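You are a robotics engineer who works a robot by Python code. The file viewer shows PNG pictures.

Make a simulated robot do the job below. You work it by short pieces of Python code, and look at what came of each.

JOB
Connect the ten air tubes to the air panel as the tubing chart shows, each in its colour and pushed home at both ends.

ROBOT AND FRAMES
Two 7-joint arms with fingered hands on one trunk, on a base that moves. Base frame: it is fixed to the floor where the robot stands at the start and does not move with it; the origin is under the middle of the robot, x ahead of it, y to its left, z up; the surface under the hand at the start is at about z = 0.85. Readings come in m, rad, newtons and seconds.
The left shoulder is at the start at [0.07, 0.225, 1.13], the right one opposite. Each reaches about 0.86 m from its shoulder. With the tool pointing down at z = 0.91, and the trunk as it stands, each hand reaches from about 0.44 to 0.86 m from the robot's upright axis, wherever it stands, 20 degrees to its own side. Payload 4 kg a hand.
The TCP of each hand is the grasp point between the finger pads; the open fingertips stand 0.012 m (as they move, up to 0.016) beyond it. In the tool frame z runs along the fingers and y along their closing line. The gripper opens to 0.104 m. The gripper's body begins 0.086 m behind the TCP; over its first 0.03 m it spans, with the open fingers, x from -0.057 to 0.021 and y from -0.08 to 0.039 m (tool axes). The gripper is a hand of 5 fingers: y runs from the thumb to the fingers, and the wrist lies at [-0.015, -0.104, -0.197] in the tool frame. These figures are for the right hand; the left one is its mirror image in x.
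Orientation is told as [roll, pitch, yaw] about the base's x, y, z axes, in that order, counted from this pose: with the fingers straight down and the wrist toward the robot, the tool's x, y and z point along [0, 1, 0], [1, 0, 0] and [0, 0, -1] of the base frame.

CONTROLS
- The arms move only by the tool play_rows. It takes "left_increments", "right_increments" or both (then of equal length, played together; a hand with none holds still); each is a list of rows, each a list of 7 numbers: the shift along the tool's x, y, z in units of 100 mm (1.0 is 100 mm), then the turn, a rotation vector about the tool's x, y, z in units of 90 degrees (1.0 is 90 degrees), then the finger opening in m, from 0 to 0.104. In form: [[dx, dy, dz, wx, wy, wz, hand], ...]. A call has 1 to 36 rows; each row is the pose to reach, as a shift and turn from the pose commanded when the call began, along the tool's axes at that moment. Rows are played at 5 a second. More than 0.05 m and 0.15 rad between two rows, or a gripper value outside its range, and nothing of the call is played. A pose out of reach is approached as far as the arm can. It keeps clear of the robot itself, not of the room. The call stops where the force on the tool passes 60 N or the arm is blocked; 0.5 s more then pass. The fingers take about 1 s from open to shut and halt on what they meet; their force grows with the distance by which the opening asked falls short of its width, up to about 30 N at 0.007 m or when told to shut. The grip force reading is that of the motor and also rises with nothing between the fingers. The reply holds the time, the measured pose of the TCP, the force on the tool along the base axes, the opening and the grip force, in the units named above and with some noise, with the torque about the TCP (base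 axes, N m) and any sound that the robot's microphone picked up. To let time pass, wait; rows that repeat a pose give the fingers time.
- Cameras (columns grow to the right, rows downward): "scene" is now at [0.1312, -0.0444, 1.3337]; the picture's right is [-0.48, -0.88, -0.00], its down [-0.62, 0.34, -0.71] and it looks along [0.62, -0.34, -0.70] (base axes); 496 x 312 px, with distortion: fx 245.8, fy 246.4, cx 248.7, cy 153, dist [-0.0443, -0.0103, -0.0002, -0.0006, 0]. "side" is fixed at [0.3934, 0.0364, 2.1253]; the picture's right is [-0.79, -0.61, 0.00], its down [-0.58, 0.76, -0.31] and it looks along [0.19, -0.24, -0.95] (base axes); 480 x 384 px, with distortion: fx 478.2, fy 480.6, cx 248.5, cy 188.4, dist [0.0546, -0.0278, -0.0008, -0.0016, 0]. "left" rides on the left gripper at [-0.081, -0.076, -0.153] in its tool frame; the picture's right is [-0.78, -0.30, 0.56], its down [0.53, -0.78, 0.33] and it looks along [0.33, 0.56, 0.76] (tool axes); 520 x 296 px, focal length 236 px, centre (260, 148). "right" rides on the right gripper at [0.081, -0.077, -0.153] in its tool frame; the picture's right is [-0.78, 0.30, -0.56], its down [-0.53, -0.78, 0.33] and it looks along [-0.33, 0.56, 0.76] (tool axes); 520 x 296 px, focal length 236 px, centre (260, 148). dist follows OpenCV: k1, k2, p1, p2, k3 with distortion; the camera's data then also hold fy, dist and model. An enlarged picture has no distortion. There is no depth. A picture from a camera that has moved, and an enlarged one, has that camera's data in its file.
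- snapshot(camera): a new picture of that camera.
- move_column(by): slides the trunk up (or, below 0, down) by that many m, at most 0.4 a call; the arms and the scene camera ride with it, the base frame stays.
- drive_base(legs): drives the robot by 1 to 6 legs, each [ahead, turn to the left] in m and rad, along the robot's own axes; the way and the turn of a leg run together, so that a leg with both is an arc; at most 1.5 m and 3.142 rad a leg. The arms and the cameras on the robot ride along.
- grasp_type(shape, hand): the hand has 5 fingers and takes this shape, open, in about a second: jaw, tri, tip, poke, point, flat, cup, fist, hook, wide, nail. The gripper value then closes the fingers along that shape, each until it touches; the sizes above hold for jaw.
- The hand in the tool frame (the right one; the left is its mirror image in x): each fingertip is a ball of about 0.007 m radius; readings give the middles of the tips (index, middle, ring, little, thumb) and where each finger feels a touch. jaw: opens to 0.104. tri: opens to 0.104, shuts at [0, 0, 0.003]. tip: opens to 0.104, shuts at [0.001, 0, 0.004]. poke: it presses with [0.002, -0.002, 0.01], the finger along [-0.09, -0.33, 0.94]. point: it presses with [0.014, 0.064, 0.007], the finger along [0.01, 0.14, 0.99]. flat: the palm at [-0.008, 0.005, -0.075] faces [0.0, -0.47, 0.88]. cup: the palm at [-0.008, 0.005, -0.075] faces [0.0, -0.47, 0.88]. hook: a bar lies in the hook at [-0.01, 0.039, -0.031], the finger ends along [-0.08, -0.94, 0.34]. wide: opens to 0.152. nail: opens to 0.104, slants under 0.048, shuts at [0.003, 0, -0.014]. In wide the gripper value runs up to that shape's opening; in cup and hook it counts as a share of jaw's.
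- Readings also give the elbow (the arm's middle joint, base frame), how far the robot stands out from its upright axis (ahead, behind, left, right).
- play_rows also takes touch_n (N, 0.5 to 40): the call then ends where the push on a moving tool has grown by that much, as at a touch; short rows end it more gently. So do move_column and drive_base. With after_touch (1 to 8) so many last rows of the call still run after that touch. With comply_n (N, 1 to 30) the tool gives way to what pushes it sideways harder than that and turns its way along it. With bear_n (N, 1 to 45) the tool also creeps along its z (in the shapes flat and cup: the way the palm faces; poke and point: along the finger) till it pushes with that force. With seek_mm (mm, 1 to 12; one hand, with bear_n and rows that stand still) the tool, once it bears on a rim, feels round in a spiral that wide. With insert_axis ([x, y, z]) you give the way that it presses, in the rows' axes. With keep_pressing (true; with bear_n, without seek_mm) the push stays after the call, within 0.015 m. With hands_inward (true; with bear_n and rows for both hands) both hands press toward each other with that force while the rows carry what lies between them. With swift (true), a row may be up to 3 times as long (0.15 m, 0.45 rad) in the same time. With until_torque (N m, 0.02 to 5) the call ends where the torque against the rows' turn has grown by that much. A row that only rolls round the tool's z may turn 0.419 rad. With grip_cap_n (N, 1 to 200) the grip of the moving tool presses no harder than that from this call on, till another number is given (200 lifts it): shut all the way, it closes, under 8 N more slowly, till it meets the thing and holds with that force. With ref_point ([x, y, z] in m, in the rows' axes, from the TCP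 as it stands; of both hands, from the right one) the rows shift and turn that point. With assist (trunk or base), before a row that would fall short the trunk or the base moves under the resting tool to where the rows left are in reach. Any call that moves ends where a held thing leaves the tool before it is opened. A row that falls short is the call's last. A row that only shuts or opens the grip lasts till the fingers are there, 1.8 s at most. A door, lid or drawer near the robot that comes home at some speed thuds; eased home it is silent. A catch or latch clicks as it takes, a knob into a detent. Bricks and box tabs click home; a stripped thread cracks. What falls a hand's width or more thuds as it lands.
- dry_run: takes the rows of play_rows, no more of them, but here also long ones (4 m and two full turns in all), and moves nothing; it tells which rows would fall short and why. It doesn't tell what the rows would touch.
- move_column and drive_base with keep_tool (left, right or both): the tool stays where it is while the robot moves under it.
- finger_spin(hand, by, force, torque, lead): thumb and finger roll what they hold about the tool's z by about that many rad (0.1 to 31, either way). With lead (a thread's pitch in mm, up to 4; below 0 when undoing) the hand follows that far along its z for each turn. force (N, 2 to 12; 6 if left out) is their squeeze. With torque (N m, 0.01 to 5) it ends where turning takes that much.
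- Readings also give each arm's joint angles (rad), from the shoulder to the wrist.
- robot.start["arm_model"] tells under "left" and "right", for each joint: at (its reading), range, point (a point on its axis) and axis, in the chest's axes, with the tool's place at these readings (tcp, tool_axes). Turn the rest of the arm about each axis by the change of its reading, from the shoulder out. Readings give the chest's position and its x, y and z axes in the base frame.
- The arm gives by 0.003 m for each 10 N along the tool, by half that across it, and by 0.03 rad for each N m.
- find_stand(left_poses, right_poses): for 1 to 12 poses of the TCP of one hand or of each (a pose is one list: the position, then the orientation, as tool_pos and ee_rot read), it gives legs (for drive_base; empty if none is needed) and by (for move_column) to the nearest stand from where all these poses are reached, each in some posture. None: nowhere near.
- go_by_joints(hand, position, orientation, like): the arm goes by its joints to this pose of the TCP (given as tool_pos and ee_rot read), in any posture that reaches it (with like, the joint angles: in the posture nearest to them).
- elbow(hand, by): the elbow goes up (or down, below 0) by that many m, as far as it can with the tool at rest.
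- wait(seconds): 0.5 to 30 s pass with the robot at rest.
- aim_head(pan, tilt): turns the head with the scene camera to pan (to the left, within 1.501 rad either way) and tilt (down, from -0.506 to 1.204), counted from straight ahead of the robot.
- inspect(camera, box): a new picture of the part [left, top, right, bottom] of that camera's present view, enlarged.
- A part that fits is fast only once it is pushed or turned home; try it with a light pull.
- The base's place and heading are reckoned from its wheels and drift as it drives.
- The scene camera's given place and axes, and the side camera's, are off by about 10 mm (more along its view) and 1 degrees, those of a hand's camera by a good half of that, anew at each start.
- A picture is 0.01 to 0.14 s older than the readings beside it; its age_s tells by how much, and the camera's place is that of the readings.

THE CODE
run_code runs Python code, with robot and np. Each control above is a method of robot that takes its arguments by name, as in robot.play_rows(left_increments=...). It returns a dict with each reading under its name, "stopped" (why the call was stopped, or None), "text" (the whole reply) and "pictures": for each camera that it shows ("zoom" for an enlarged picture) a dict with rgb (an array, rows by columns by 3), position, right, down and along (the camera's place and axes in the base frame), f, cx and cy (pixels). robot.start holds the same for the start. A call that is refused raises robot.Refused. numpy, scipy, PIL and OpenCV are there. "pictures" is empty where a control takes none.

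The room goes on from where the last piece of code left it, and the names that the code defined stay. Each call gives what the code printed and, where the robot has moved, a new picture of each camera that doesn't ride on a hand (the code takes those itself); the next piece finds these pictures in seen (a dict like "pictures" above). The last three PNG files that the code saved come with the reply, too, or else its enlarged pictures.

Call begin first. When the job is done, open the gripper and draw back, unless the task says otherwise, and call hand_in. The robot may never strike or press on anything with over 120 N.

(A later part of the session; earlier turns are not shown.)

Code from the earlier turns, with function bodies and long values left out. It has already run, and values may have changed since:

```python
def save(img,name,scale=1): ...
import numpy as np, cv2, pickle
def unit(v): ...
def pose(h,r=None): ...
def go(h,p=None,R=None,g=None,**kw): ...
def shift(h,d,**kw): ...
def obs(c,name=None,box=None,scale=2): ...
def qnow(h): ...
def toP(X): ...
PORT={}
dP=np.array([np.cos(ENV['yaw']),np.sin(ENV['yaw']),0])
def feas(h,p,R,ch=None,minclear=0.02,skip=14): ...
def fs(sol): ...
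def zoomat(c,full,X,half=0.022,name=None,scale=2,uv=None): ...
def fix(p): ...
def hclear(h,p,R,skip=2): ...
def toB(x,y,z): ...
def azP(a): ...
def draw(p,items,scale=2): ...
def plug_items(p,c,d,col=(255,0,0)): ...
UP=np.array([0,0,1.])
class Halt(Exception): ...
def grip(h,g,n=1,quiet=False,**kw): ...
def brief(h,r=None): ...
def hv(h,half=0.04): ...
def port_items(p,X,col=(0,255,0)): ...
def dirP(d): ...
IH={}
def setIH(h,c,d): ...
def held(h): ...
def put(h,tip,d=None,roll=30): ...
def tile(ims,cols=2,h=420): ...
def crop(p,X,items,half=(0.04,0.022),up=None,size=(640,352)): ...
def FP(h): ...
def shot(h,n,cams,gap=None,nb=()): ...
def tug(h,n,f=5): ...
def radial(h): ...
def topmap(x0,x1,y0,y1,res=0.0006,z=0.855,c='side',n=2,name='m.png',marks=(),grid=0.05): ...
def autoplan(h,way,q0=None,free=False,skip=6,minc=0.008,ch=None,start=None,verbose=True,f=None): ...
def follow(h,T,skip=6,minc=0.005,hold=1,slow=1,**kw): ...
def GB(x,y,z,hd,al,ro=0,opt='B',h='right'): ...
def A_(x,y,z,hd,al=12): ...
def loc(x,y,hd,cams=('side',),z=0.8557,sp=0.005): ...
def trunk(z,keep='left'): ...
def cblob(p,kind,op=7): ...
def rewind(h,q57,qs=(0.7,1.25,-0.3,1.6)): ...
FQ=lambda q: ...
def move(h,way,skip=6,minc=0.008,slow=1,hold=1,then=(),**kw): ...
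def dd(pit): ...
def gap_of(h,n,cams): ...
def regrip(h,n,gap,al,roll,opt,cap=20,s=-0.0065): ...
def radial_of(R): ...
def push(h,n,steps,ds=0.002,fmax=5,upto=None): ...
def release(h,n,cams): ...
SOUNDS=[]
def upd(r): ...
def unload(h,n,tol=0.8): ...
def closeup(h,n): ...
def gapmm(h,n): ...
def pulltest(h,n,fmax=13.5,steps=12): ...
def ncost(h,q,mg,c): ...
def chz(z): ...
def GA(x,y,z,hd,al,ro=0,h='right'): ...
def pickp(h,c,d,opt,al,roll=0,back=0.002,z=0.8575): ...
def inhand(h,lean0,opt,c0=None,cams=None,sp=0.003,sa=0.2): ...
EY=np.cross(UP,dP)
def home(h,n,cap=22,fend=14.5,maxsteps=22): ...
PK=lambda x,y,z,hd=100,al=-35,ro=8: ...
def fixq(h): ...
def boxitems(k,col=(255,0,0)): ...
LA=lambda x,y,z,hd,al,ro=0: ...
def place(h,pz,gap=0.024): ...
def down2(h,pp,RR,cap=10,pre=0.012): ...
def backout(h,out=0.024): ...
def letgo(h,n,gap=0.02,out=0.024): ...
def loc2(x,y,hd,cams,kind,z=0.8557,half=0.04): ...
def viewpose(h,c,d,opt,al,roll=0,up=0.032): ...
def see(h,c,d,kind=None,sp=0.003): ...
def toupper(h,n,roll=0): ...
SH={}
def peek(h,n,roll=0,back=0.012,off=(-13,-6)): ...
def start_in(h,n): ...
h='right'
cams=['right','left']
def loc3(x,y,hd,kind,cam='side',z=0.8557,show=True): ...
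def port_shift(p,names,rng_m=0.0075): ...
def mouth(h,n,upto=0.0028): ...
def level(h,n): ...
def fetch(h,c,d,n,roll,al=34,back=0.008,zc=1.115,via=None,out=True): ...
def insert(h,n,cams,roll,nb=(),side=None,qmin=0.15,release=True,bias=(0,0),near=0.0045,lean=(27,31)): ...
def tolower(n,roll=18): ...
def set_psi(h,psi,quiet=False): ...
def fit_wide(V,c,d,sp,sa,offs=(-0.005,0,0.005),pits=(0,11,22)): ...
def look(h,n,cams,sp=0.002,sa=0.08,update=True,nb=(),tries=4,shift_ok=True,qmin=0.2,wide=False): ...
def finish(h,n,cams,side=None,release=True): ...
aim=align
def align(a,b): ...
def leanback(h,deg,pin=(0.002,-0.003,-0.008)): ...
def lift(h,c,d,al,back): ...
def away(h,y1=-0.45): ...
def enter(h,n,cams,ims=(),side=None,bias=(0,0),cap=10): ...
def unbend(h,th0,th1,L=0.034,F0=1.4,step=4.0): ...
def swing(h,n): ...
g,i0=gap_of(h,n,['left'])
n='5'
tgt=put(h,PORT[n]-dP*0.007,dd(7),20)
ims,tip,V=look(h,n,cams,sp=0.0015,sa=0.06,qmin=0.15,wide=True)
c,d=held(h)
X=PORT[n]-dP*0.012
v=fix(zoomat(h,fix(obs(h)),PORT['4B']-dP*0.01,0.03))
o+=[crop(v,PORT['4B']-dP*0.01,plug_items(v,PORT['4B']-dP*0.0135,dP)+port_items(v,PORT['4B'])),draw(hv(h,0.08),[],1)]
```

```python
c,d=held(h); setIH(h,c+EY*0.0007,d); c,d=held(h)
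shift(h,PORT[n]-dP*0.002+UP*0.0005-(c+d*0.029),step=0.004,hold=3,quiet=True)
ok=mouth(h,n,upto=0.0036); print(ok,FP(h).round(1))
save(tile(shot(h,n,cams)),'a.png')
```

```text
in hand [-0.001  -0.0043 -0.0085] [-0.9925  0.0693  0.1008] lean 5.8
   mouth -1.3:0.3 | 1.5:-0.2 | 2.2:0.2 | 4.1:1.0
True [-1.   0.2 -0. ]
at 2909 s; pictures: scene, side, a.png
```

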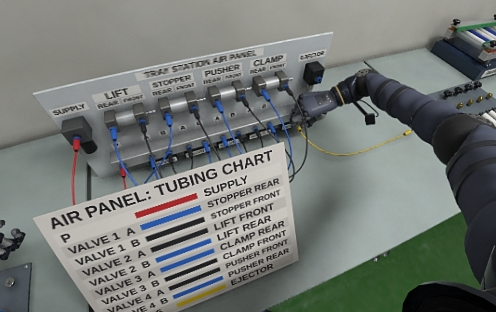

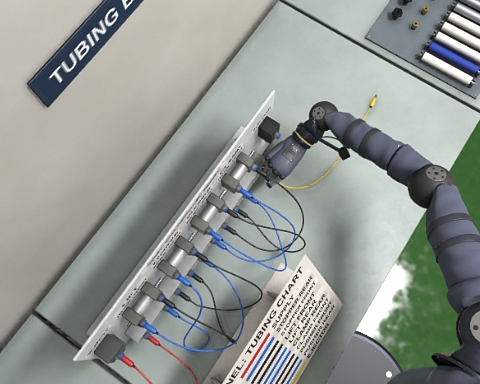

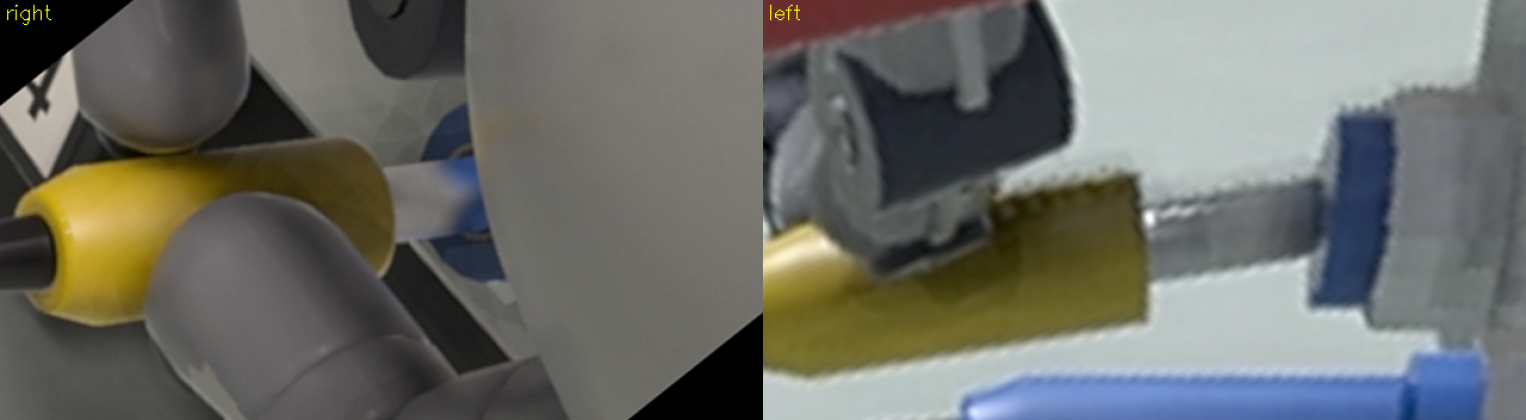

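```python
level(h,n); print(FP(h).round(1))
try: s=push(h,n,4,0.0018,fmax=4.5,upto=0.008)
except Halt as e: print(e)
g,i0=gap_of(h,n,['left']); print('stem showing',g)
save(tile(shot(h,n,cams)),'a.png')
```

```text
level by mm [-0.4 -0.3  5. ]
t=2910.2 right p=[ 0.5978 -0.3286  0.9251] e=[-0.248 -0.357  1.614] F=[0.3 0.3 0.1] gap=0.0 gf=4.4
   stopped in row 6 (right hand): the held thing left the tool; the commanded pose is now the measured one
Traceback (most recent call last):
  File "code330", line 1, in <module>
    level(h,n); print(FP(h).round(1))
    ~~~~~^^^^^
  File "code189", line 13, in level
    p,R=pose(h); shift(h,dl+dP*0.001,step=0.0015,hold=2,quiet=True); IH[h]=(R.T@(tip-dP*0.029-dl-p),R.T@dP)
                 ~~~~~^^^^^^^^^^^^^^^^^^^^^^^^^^^^^^^^^^^^^^^^^^^^^
  File "code31", line 6, in path
    if r['stopped'] and not ok and 'touch_n' not in kw: raise Halt(r['stopped'])
                                                        ^^^^^^^^^^^^^^^^^^^^^^^^
Halt: stopped in row 6 (right hand): the held thing left the tool; the commanded pose is now the measured one
at 2910 s; pictures: scene, side
```

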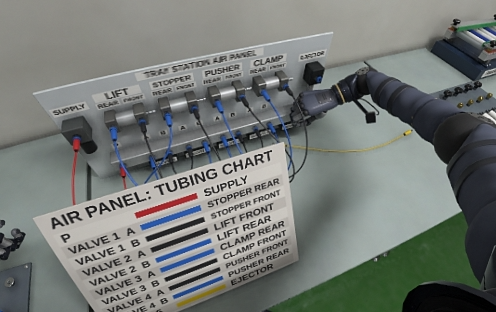

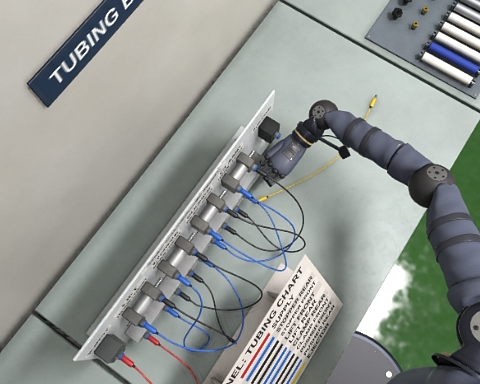

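```python
print(SOUNDS[-3:])
grip(h,0.024,n=2,quiet=True)
move(h,[GA(-0.06,-0.265,0.945,0,20,16),GA(-0.085,-0.33,0.99,0,26,6),GA(-0.06,-0.56,1.08,-30,30,0)],skip=2,minc=0.001)
topmap(-0.3,0.1,-0.75,-0.05,name='a.png')
v=fix(zoomat('left',fix(obs('left')),toB(-0.04,-0.19,0.87),0.09)); save(draw(v,[],1),'b.png')
```

```text
[(2550.7, 'heard: snap'), (2658.1, 'heard: snap'), (2742.2, 'heard: snap')]
   plan 15 rows cost 0.8 min margin 0.30 min arm clear 0.083 psi [95, 90, 82, 82, 82, 82, 82, 82, 82, 82, 82, 82, 82, 82, 82] 
     q0 [ 1.02  0.82 -1.2   0.78  2.41 -1.33 -2.04] q1 [ 1.53  1.18 -1.67  0.63  2.45 -1.15 -2.05]
t=2916.6 right p=[ 0.5897 -0.643   1.0705] e=[-0.523 -0.002  1.114] F=[ 0.4 -1.4  0.1] gap=0.0237 gf=0.1
   q [ 1.45  1.18 -1.53  0.63  2.36 -1.17 -2.04] psi 87 (0.175, 'plate', 4)
at 2917 s; pictures: scene, side, a.png, b.png
```

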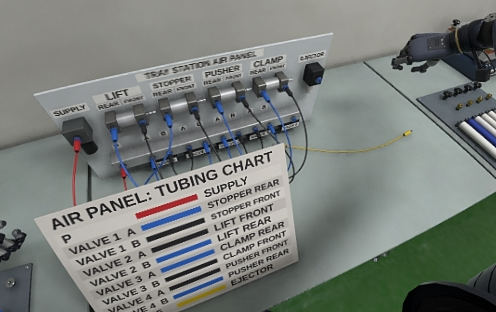

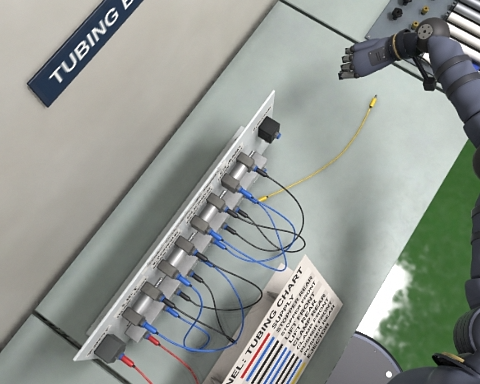

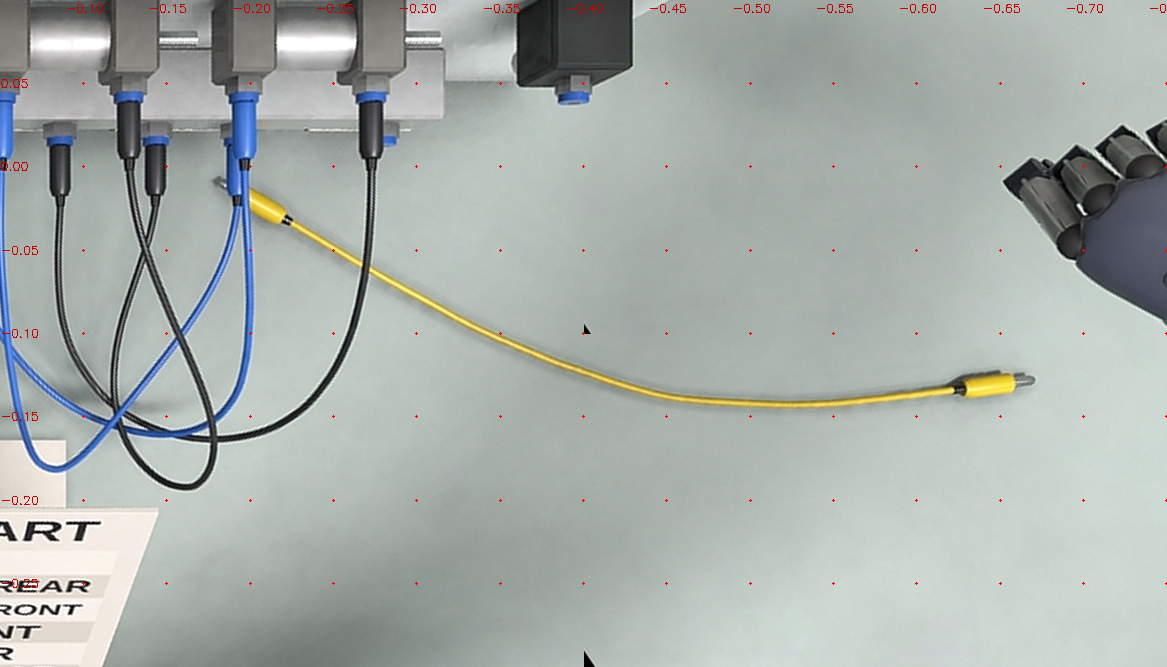

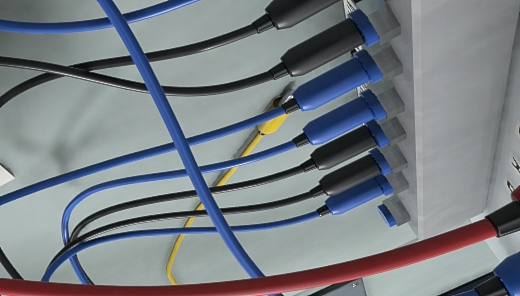

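```python
c=toB(-0.1305,-0.640,0.8557); d=azP(-85)
vp=viewpose(h,c,d,'A',32); pp,RR=pickp(h,c,d,'A',32,0,0.006)
D1=[GA(-0.16,-0.68,0.868,-95,32,0),GA(-0.195,-0.722,0.868,-103,32,0)]
move(h,[(pp+UP*0.10,RR),vp],skip=2,minc=0.001,then=[(pp+UP*0.012,RR),(pp,RR)]+D1)
c2,d2,ims2=see(h,c,d,'yellow'); print(toP(c2),dirP(d2))
i1=lift(h,c2,d2,32,0.006)
move(h,D1,skip=2,slow=2.5,minc=0.002)
save(tile(ims2+i1),'b.png')
topmap(-0.3,0.1,-0.78,-0.05,name='a.png')
```

```text
plan 19 rows cost 1.4 min margin 0.30 min arm clear 0.145 psi [87, 82, 82, 82, 82, 82, 82, 82, 82, 82, 82, 82, 82, 82, 82, 82, 82, 82, 82] 
     q0 [ 1.45  1.18 -1.53  0.63  2.36 -1.17 -2.04] q1 [ 0.61  1.12 -0.9   0.53  1.46 -0.31 -0.66]
t=2923.0 right p=[ 0.5018 -0.7271  0.8782] e=[-0.561  0.004  0.157] F=[-0.4 -0.8 -0.4] gap=0.0237 gf=0.0
   q [ 0.43  1.26 -0.81  1.01  1.28 -0.31 -0.52] psi 79 (0.034, 'table', 2)
   blob [-0.1285 -0.6427  0.8557]
   plug at [-0.1295 -0.6392  0.8557] heading -82.8 score 0.56
[[-0.131  -0.6393  0.8557]] [-82.8   0. ]
t=2928.1 right p=[ 0.5177 -0.7317  0.8475] e=[-0.561 -0.002  0.193] F=[0.3 0.  0.7] gap=0.0236 gf=0.0
   right_touch: [[0.0059, 0.0151, -0.0062], -, -, -, -]
   stopped in row 9 (right hand): the force on the tool changed by as much as was asked; the commanded pose now lies on the row's line, as far along as the tool got
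   off the wanted place mm (panel) [-0.3 -2.1  0. ]
t=2933.1 right p=[ 0.5171 -0.7299  0.8578] e=[-0.561 -0.002  0.193] F=[0.7 0.6 0. ] gap=0.0063 gf=4.8
   right_touch: [[0.0036, 0.0035, -0.0124], -, -, -, [0.0031, -0.007, -0.013]]
   plan 5 rows cost 0.3 min margin 0.30 min arm clear 0.154 psi [85, 82, 82, 82, 82] 
     q0 [ 0.48  1.15 -0.77  0.84  1.5  -0.32 -0.87] q1 [ 0.6   1.12 -0.89  0.54  1.46 -0.31 -0.66]
t=2935.5 right p=[ 0.4569 -0.8227  0.8578] e=[-0.558  0.005 -0.152] F=[-0.6  0.4  0.1] gap=0.0063 gf=4.6
   right_touch: [[0.003, 0.004, -0.0122], -, -, -, [0.0033, -0.0069, -0.0121]]
   q [ 0.57  1.1  -0.75  0.52  1.39 -0.35 -0.7 ] psi 89 (0.013, 'table', 2)
at 2936 s; pictures: scene, side, b.png, a.png
```

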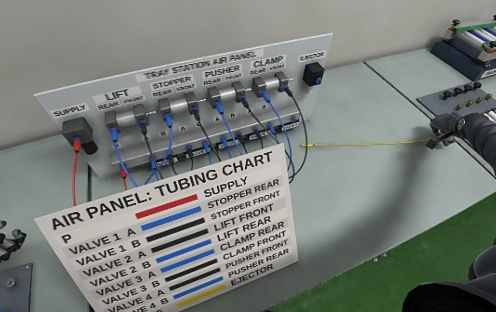

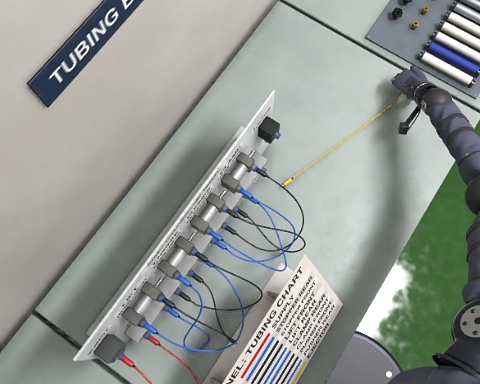

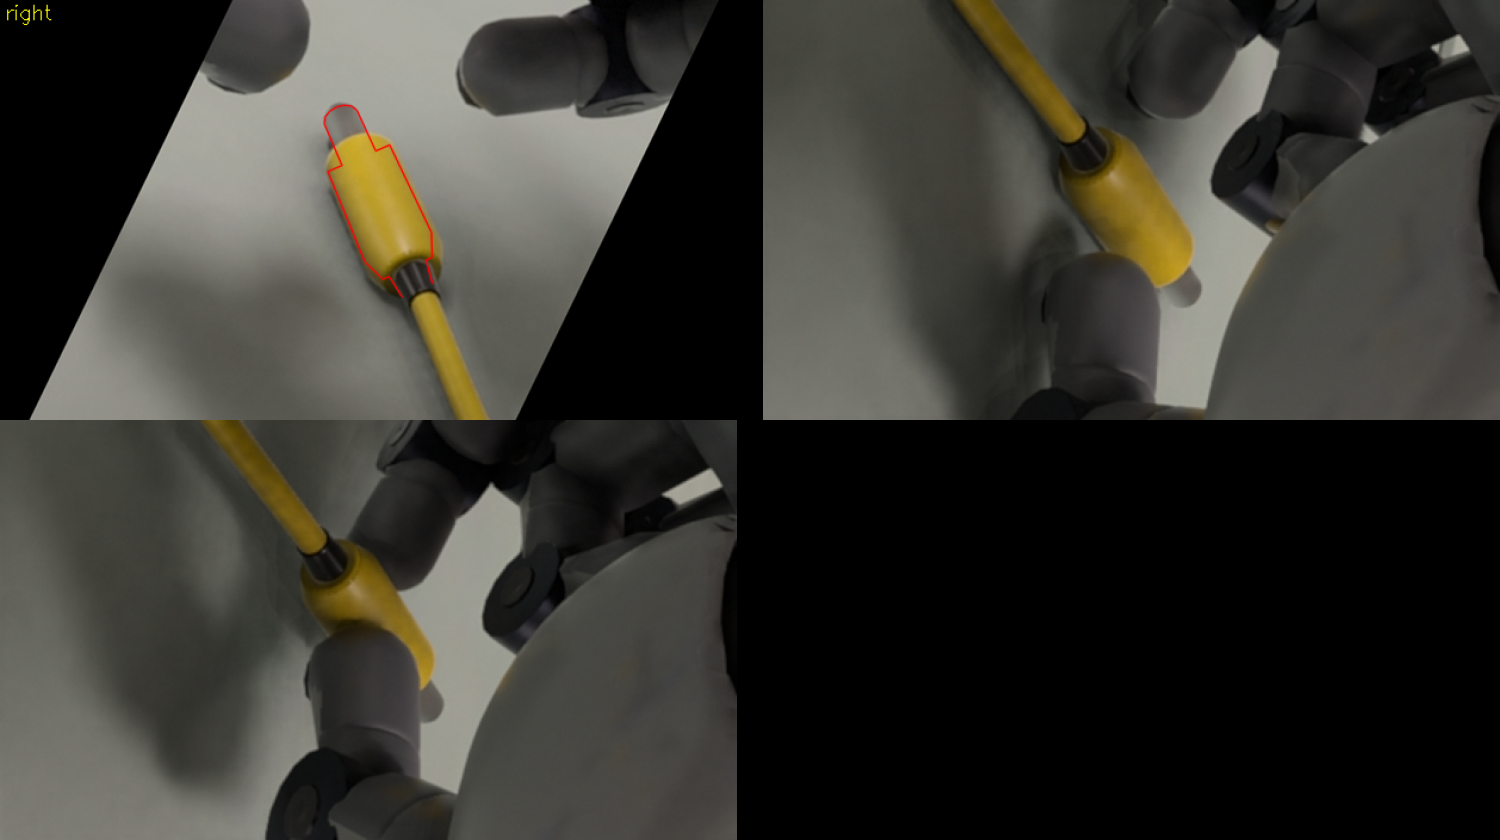

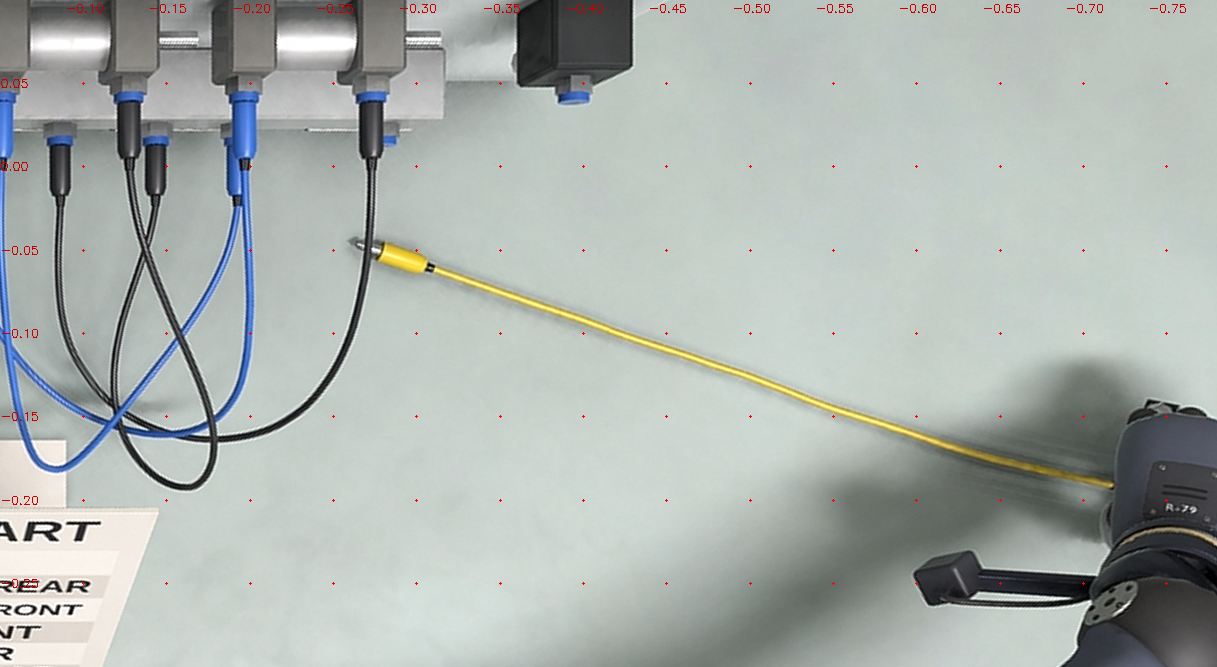

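```python
D2=[GA(-0.25,-0.70,0.868,-114,32,0),GA(-0.31,-0.668,0.868,-124,32,0),GA(-0.355,-0.63,0.868,-131,32,0),GA(-0.385,-0.632,0.868,-133,32,0)]
move(h,D2,skip=2,slow=2.5,minc=0.002,then=[GA(-0.38,-0.627,0.86,-133,32,0)])
topmap(-0.43,0.1,-0.78,-0.05,name='a.png')
```

```text
plan 13 rows cost 1.4 min margin 0.30 min arm clear 0.148 psi [89, 82, 82, 82, 82, 82, 82, 82, 82, 82, 82, 82, 82] 
     q0 [ 0.57  1.1  -0.75  0.52  1.39 -0.35 -0.7 ] q1 [-0.81  1.09  0.39  1.53  0.25 -0.89  0.82]
t=2944.5 right p=[ 0.2559 -0.7441  0.8584] e=[-0.557  0.003 -0.678] F=[0. 0. 0.] gap=0.0063 gf=4.4
   right_touch: [[0.0027, 0.0028, -0.0114], -, -, -, [0.0033, -0.0084, -0.0107]]
   q [-0.85  1.07  0.45  1.54  0.27 -0.88  0.77] psi 84 (0.013, 'table', 2)
at 2945 s; pictures: scene, side, a.png
```

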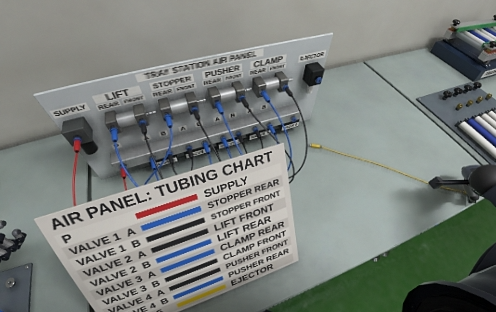

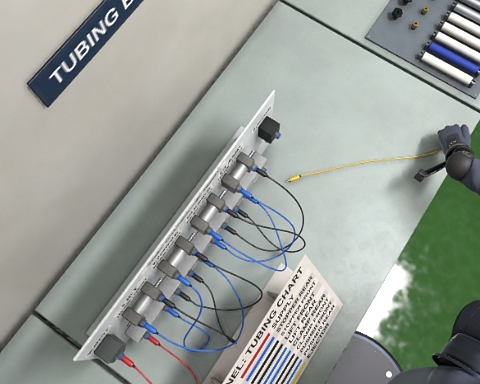

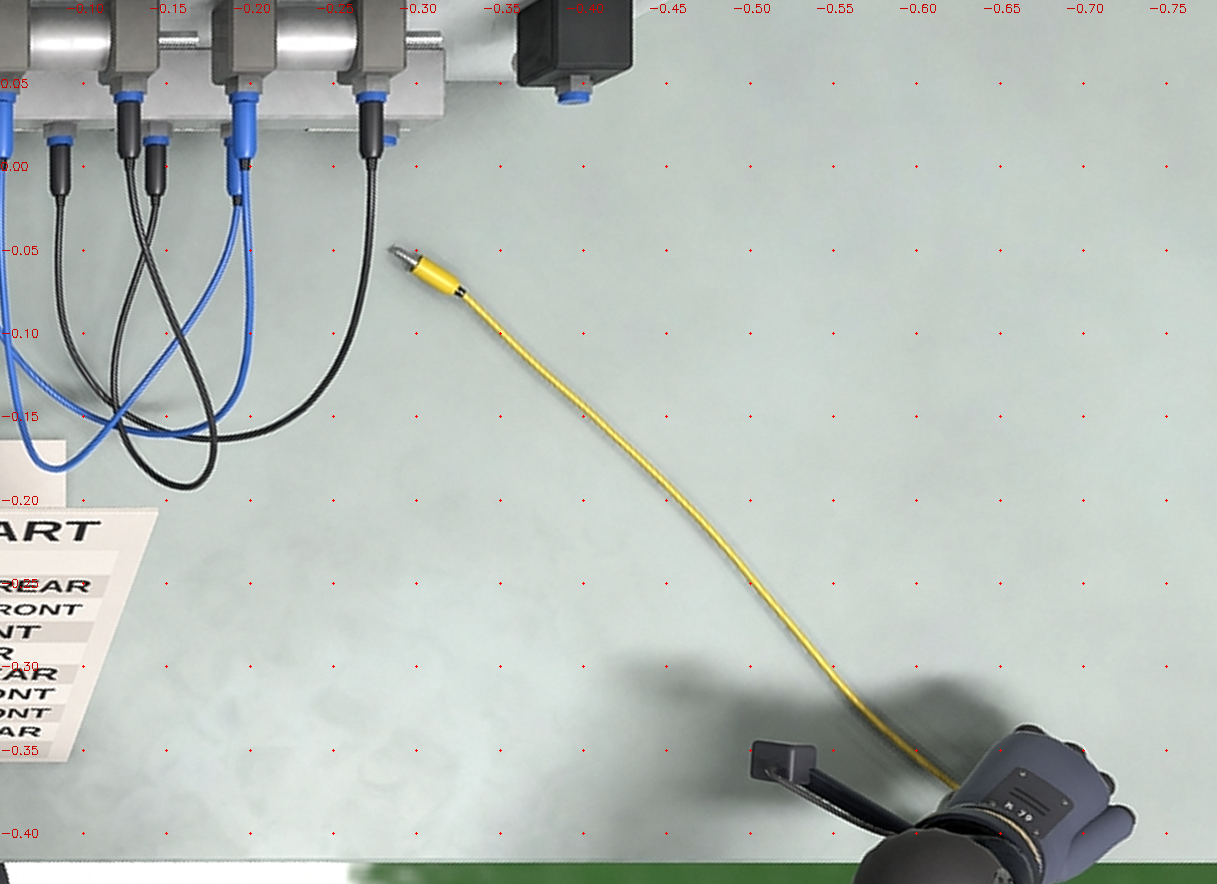

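```python
move(h,[GA(-0.395,-0.652,0.868,-131,32,0)],skip=2,slow=2.5,minc=0.002)
move(h,[GA(-0.365,-0.655,0.868,-124,32,0)],skip=2,slow=2.5,minc=0.002)
place(h,GA(-0.365,-0.655,0.852,-124,32,0))
p,R=pose(h); move(h,[(p+UP*0.08,R),GA(-0.25,-0.60,1.0,-70,30,0),GA(-0.10,-0.52,1.02,0,32,0)],skip=2,minc=0.002)
topmap(-0.43,0.1,-0.78,-0.05,name='a.png')
c,d,i0=loc3(-0.078,-0.328,50,'yellow')
```

```text
plan 2 rows cost 0.3 min margin 0.28 min arm clear 0.155 psi [83, 82] 
     q0 [-0.85  1.07  0.45  1.54  0.27 -0.88  0.77] q1 [-0.87  1.07  0.48  1.48  0.31 -0.79  0.71]
t=2945.3 right p=[ 0.247  -0.767   0.8585] e=[-0.556  0.004 -0.655] F=[ 0.4 -0.7 -0.3] gap=0.0063 gf=4.5
   right_touch: [[0.0029, 0.0027, -0.0112], -, -, -, [0.0032, -0.008, -0.0096]]
   q [-0.87  1.08  0.48  1.47  0.31 -0.79  0.71] psi 82 (0.012, 'table', 2)
   plan 3 rows cost 0.2 min margin 0.30 min arm clear 0.155 psi [81, 82, 82] 
     q0 [-0.87  1.08  0.48  1.47  0.31 -0.79  0.71] q1 [-0.8   1.11  0.42  1.43  0.34 -0.7   0.61]
t=2946.5 right p=[ 0.2793 -0.7673  0.8575] e=[-0.563 -0.01  -0.522] F=[0.  0.5 0. ] gap=0.0063 gf=4.3
   right_touch: [[0.0028, 0.0026, -0.0118], -, -, -, [0.0018, -0.0084, -0.0097]]
   q [-0.82  1.12  0.4   1.44  0.31 -0.69  0.67] psi 80 (0.012, 'table', 2)
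t=2948.0 right p=[ 0.2805 -0.7655  0.8498] e=[-0.557  0.001 -0.522] F=[ 0.1 -0.4  1. ] gap=0.0064 gf=5.5
   right_touch: [[0.0029, 0.0046, -0.011], -, -, -, [0.0014, -0.0086, -0.0091]]
   stopped in row 5 (right hand): the force on the tool changed by as much as was asked; the commanded pose now lies on the row's line, as far along as the tool got
   grip point [-0.3637 -0.6536  0.8598]
   plan 25 rows cost 4.7 min margin 0.30 min arm clear 0.164 psi [80, 97, 105, 105, 105, 105, 105, 97, 97, 97, 97, 97, 97] 
     q0 [-0.86  1.13  0.45  1.45  0.36 -0.7   0.64] q1 [ 1.2   1.05 -1.15  0.39  2.23 -1.59 -2.57]
t=2964.3 right p=[ 0.549  -0.6018  1.0098] e=[-0.556  0.     1.634] F=[-0.8 -0.1  0. ] gap=0.0241 gf=0.0
   q [ 1.13  1.05 -0.92  0.42  2.06 -1.61 -2.53] psi 108 (0.166, 'table', 2)
   sleeve at [-0.0677 -0.3159  0.8557] heading 62.6 size [12.  27.4]
at 2964 s; pictures: scene, side, a.png
```

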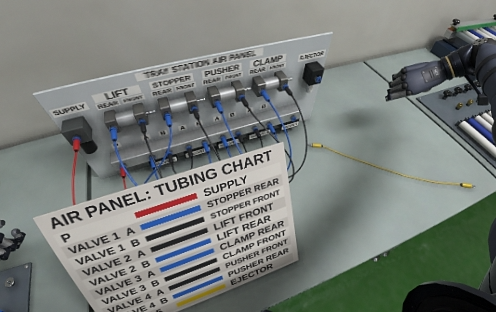

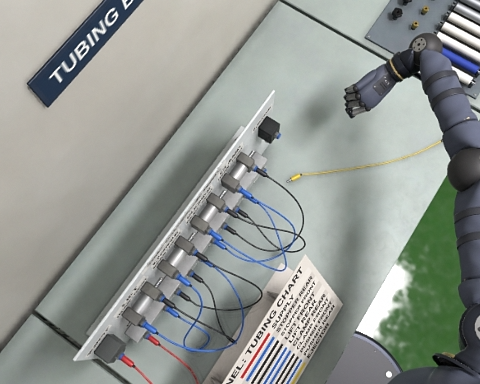

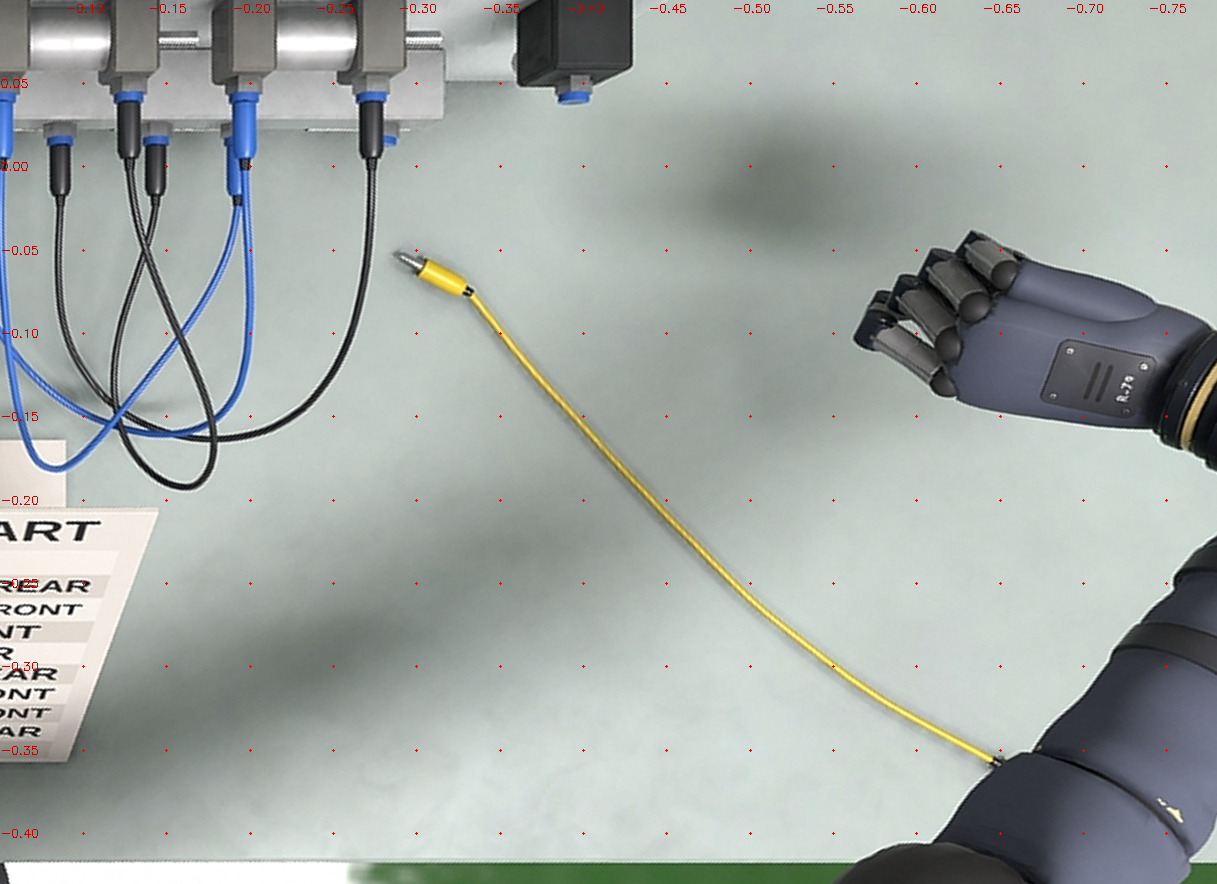

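```python
d1=azP(41); cg=c-d*0.010+d1*0.010
pp,RR=pickp(h,cg,d1,'A',35,0,0.010); print(hclear(h,pp,RR,2))
IH[h]=(np.array([-0.004,-0.003,-0.008]),unit([-0.855,-0.06,0.51]))
W=[GA(-0.064,-0.30,0.885,22,34,4),GA(-0.058,-0.275,0.915,8,33,12),put(h,PORT[n]-dP*0.013,dP,18)]
grip(h,0.027,n=1,quiet=True)
y=unit(RR[:,1]*[1,1,0])
move(h,[GA(-0.09,-0.38,0.95,25,34,0),(pp+UP*0.03-y*0.015,RR)],skip=2,minc=0.001,then=[(pp+UP*0.012,RR),(pp,RR)]+W)
c2,d2,ims2=see(h,c,d,'yellow'); print(toP(c2),dirP(d2))
save(tile(ims2),'a.png')
```

```text
(0.002, 'table', 2)
   no posture at row 9 of 21 [-0.0552 -0.3278  0.878 ]
Traceback (most recent call last):
  File "code335", line 7, in <module>
    move(h,[GA(-0.09,-0.38,0.95,25,34,0),(pp+UP*0.03-y*0.015,RR)],skip=2,minc=0.001,then=[(pp+UP*0.012,RR),(pp,RR)]+W)
    ~~~~^^^^^^^^^^^^^^^^^^^^^^^^^^^^^^^^^^^^^^^^^^^^^^^^^^^^^^^^^^^^^^^^^^^^^^^^^^^^^^^^^^^^^^^^^^^^^^^^^^^^^^^^^^^^^^
  File "code89", line 5, in move
    if T is None: raise Halt('no plan')
                  ^^^^^^^^^^^^^^^^^^^^^
Halt: no plan
at 2965 s; pictures: scene, side
```

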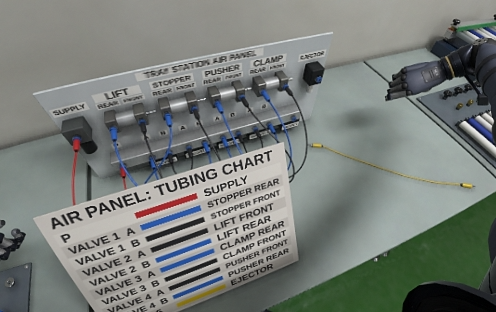

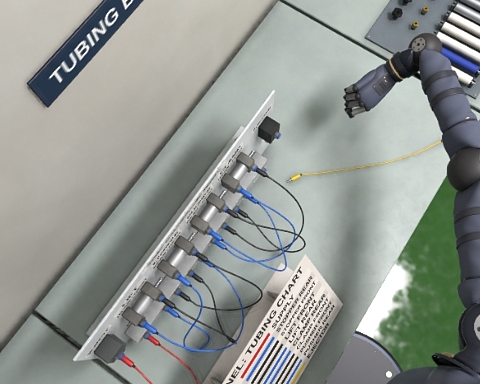

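```python
for z in (1.28,1.23,1.19):
    print(z,fs(feas('left',*pose('left'),ch=chz(z))))
    for hd in (42,36,30):
        P_=pickp(h,c-d*0.010+azP(hd)*0.010,azP(hd),'A',35,0,0.010)
        S=[(ps,round(mg,2),q.round(2)) for ps,q,mg,c_ in feas(h,*P_,ch=chz(z),minclear=0.01) if q[5]<0 and 60<=ps<=105]
        print('  ',hd,S[:1],[(a,b) for a,b,_ in S])
```

```text
1.28 N[ -45, 135]#9 P[   0, 135]#10
   42 [] []
   36 [] []
   30 [(np.int64(75), np.float64(0.08), array([ 1.05,  0.84, -1.55,  0.62,  2.53, -1.39, -2.93]))] [(np.int64(75), np.float64(0.08)), (np.int64(90), np.float64(0.14)), (np.int64(105), np.float64(0.18))]
1.23 N[ -45, 135]#8 P[  15, 135]#9 
   42 [(np.int64(105), np.float64(0.09), array([ 0.99,  0.78, -0.98,  0.58,  1.99, -1.71, -2.91]))] [(np.int64(105), np.float64(0.09))]
   36 [(np.int64(75), np.float64(0.1), array([ 1.17,  0.89, -1.62,  0.71,  2.51, -1.47, -2.91]))] [(np.int64(75), np.float64(0.1)), (np.int64(90), np.float64(0.16)), (np.int64(105), np.float64(0.22))]
   30 [(np.int64(60), np.float64(0.06), array([ 1.33,  0.93, -1.99,  0.82,  2.8 , -1.3 , -2.92]))] [(np.int64(60), np.float64(0.06)), (np.int64(75), np.float64(0.18)), (np.int64(90), np.float64(0.26)), (np.int64(105), np.float64(0.32))]
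1.19 N[ -45, 135]#9 P[ -30, 135]#11
   42 [(np.int64(75), np.float64(0.08), array([ 1.28,  0.9 , -1.68,  0.73,  2.5 , -1.58, -2.92]))] [(np.int64(75), np.float64(0.08)), (np.int64(90), np.float64(0.15)), (np.int64(105), np.float64(0.2))]
   36 [(np.int64(60), np.float64(0.07), array([ 1.45,  0.93, -2.06,  0.83,  2.78, -1.41, -2.93]))] [(np.int64(60), np.float64(0.07)), (np.int64(75), np.float64(0.17)), (np.int64(90), np.float64(0.25)), (np.int64(105), np.float64(0.31))]
   30 [(np.int64(75), np.float64(0.25), array([ 1.27,  1.02, -1.67,  0.93,  2.55, -1.35, -2.75]))] [(np.int64(75), np.float64(0.25)), (np.int64(90), np.float64(0.35)), (np.int64(105), np.float64(0.41))]
at 2965 s; pictures: none, as the robot has not moved
```

```python
trunk(1.19,'both'); print(qnow('left').round(2),qnow(h).round(2))
d1=azP(38); cg=c-d*0.010+d1*0.010
pp,RR=pickp(h,cg,d1,'A',35,0,0.010); y=unit(RR[:,1]*[1,1,0])
move(h,[GA(-0.09,-0.38,0.95,25,34,0),(pp+UP*0.03-y*0.015,RR)],skip=2,minc=0.001,then=[(pp+UP*0.012,RR),(pp,RR)]+W)
c2,d2,ims2=see(h,c,d,'yellow'); print(toP(c2),dirP(d2))
save(tile(ims2),'a.png')
```

```text
trunk 1.193 None (0.065, 'stand2', 22) (0.176, 'ej', 12)
[-0.15  1.37  0.15  1.74  2.42 -1.46  1.76] [ 1.32  1.13 -0.98  0.55  2.03 -1.69 -2.36]
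   plan 20 rows cost 2.7 min margin 0.21 min arm clear 0.128 psi [105, 90, 90, 90, 90, 90, 90, 90, 90, 90] 
     q0 [ 1.37  1.15 -1.14  0.56  2.15 -1.66 -2.37] q1 [ 1.04  1.15 -1.23  1.32  2.54 -1.03 -2.12]
t=2971.0 right p=[ 0.5685 -0.4087  0.878 ] e=[-0.614 -0.002  2.311] F=[-0.4 -0.6  0. ] gap=0.0275 gf=0.0
   q [ 1.22  0.92 -1.43  0.72  2.35 -1.62 -2.81] psi 87 (0.032, 'table', 2)
   blob [-0.064  -0.3044  0.8557]
   plug at [-0.0653 -0.3081  0.8557] heading 61.9 score 0.50
[[-0.0644 -0.3093  0.8557]] [61.9  0. ]
at 2971 s; pictures: scene, side, a.png
```

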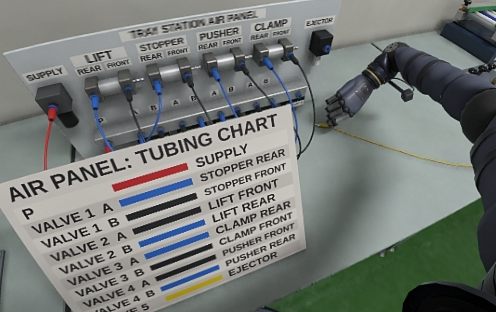

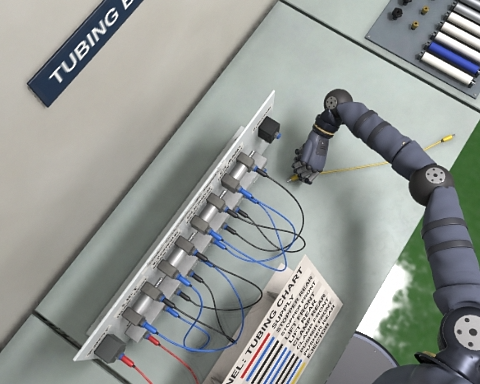

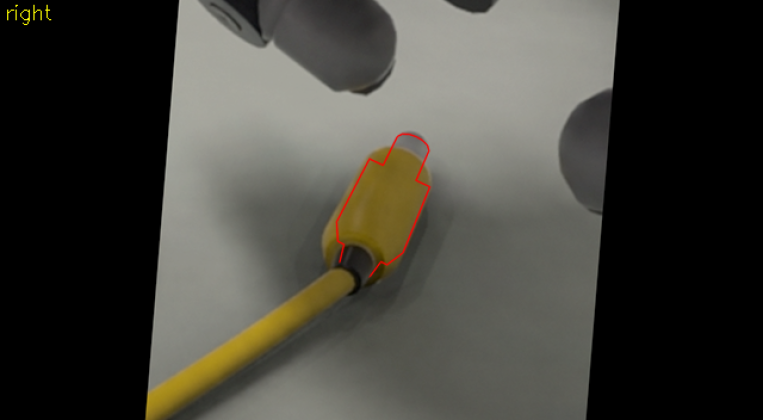

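```python
c=toB(-0.0655,-0.3115,0.8557); cg=c-d*0.005+d1*0.005
i1=lift(h,cg,d1,35,0.005)
save(tile(i1),'a.png')
```

```text
t=2975.6 right p=[ 0.5627 -0.3895  0.8489] e=[-0.606  0.003  2.302] F=[0.  0.3 0.4] gap=0.0274 gf=0.0
   right_touch: [[0.0062, 0.0166, -0.0071], -, -, -, -]
   stopped in row 10 (right hand): the force on the tool changed by as much as was asked; the commanded pose now lies on the row's line, as far along as the tool got
   off the wanted place mm (panel) [-0.9  0.8  0.9]
t=2981.1 right p=[ 0.5638 -0.3893  0.8586] e=[-0.612 -0.002  2.302] F=[-0.1 -0.4  0.3] gap=0.0062 gf=4.5
   right_touch: [[0.0026, 0.0043, -0.0122], -, -, -, [0.0038, -0.0077, -0.0134]]
at 2981 s; pictures: scene, side, a.png
```

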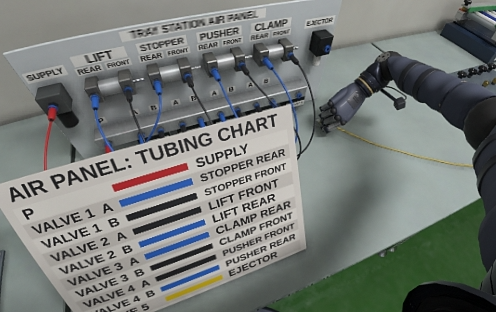

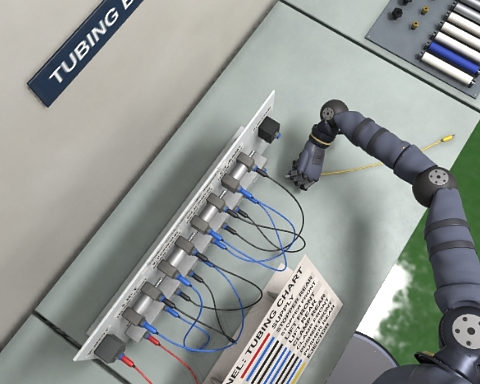

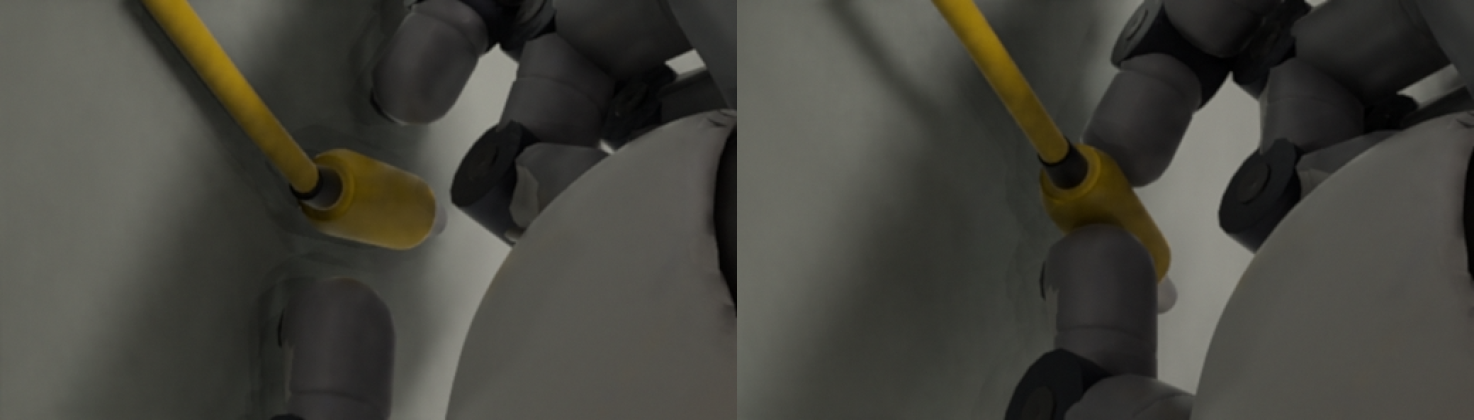

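```python
p,R=pose(h)
go(h,p-UP*0.016,R,step=0.002,touch_n=2.0,quiet=True)
grip(h,0.022,n=5,quiet=True); shift(h,UP*0.003,step=0.003,hold=1,quiet=True)
pp,RR=pickp(h,cg,d1,'A',35,0,0.0118)
i1=down2(h,pp,RR,cap=10,pre=0.006); IH[h]=(np.array([-0.004,-0.003,-0.008]),unit([-0.855,-0.06,0.51]))
save(tile(i1),'a.png')
```

```text
t=2983.3 right p=[ 0.5638 -0.3892  0.8481] e=[-0.612 -0.003  2.303] F=[0.8 0.1 1.3] gap=0.0064 gf=6.0
   right_touch: [[0.0037, 0.0047, -0.0118], -, -, -, [0.0038, -0.008, -0.0142]]
   stopped in row 7 (right hand): the force on the tool changed by as much as was asked; the commanded pose now lies on the row's line, as far along as the tool got
t=2989.8 right p=[ 0.557  -0.3948  0.8497] e=[-0.611 -0.003  2.302] F=[-1.  -0.7  1.4] gap=0.0217 gf=0.0
   right_touch: [[0.0055, 0.0139, -0.0063], -, -, -, -]
   stopped in row 11 (right hand): the force on the tool changed by as much as was asked; the commanded pose now lies on the row's line, as far along as the tool got
   off the wanted place mm (panel) [-1.6  0.1  1.7]
t=2995.2 right p=[ 0.5571 -0.3944  0.8602] e=[-0.611 -0.002  2.303] F=[-0.3  0.1 -0.2] gap=0.0055 gf=4.6
   right_touch: [[0.0018, 0.0041, -0.0113], -, -, -, [0.003, -0.007, -0.0113]]
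at 2995 s; pictures: scene, side, a.png
```

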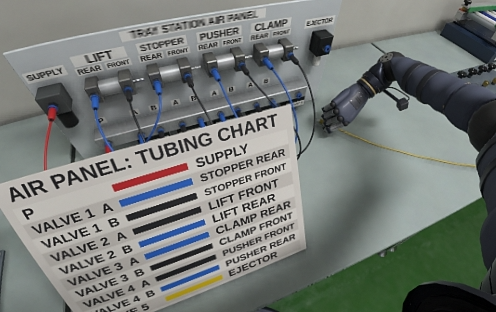

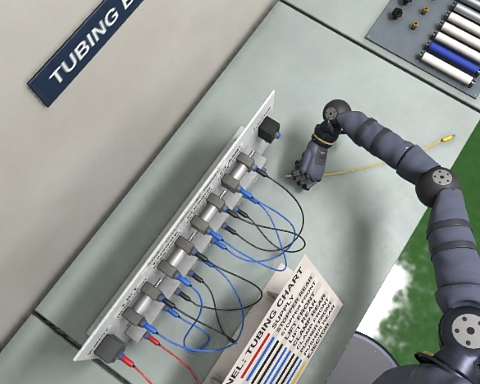

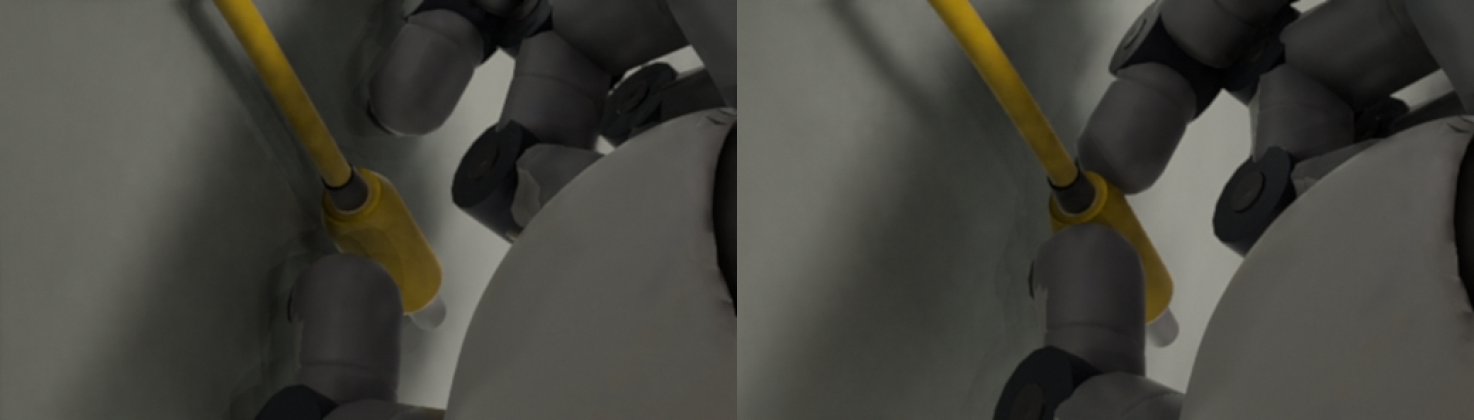

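```python
import inspect as _i
print(h,n,cams)
move(h,W,skip=2,slow=1.1,minc=0.002,then=[put(h,PORT[n]+dP*0.016,dP,18)])
SH.clear(); look(h,n,cams,wide=True,qmin=0.12)
```

```text
right 5 ['right', 'left']
   plan 10 rows cost 0.9 min margin 0.30 min arm clear 0.108 psi [87, 90, 90, 90, 90, 90, 90, 90, 90, 90] 
     q0 [ 1.14  0.96 -1.37  0.86  2.32 -1.54 -2.76] q1 [ 1.13  1.06 -1.31  1.17  2.56 -1.07 -2.15]
t=2997.3 right p=[ 0.5779 -0.3296  0.9226] e=[-0.557 -0.311  1.7  ] F=[ 0.3 -0.3 -0.4] gap=0.0055 gf=4.2
   right_touch: [[0.0011, 0.0043, -0.0106], -, -, -, [0.0023, -0.0071, -0.0118]]
   q [ 1.05  1.15 -1.27  1.31  2.56 -1.02 -2.14] psi 89 (0.042, 'lports', 11)
    right shift [-0.1 -2.7] q 0.18  left shift [-1.3 -3.8] q 0.49 
   tip-port mm [-10.8   1.3  -2. ] yaw,pitch [-0.5 -0.7] score [0.614, 0.614]
   in hand [-0.0055 -0.0027 -0.0056] [-0.8515 -0.0701  0.5196] lean 31.3
at 2997 s; pictures: scene, side, 4156_zoom.png, 4158_zoom.png
```

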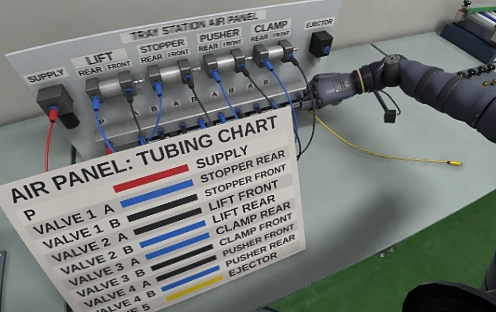

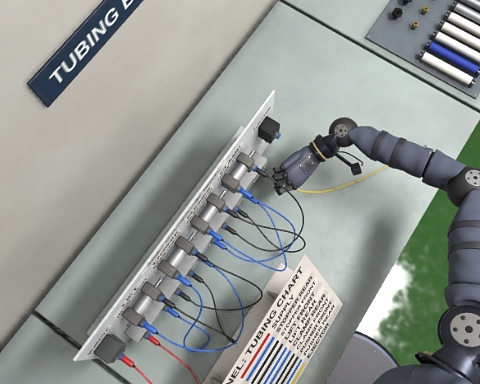

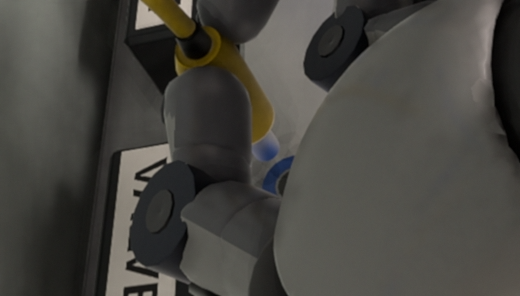

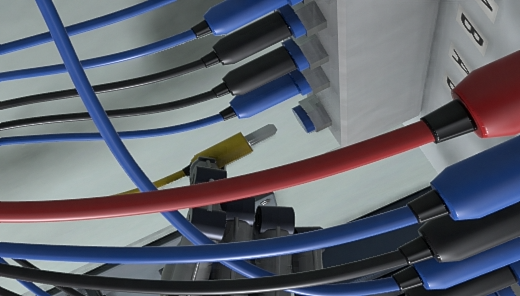

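```python
ims=aim(h,n,cams,18,qmin=0.12)
```

```text
right shift [ 0.8 -1.6] q 0.22  left shift [-1.2 -3.9] q 0.49 
   tip-port mm [-4.3  0.6 -0.6] yaw,pitch [ 1.5 -0. ] score [0.673, 0.673]
   in hand [-0.0046 -0.0016 -0.0048] [-0.8509 -0.0464  0.5233] lean 31.6
at 2998 s; pictures: scene, side, 4162_zoom.png, 4164_zoom.png
```

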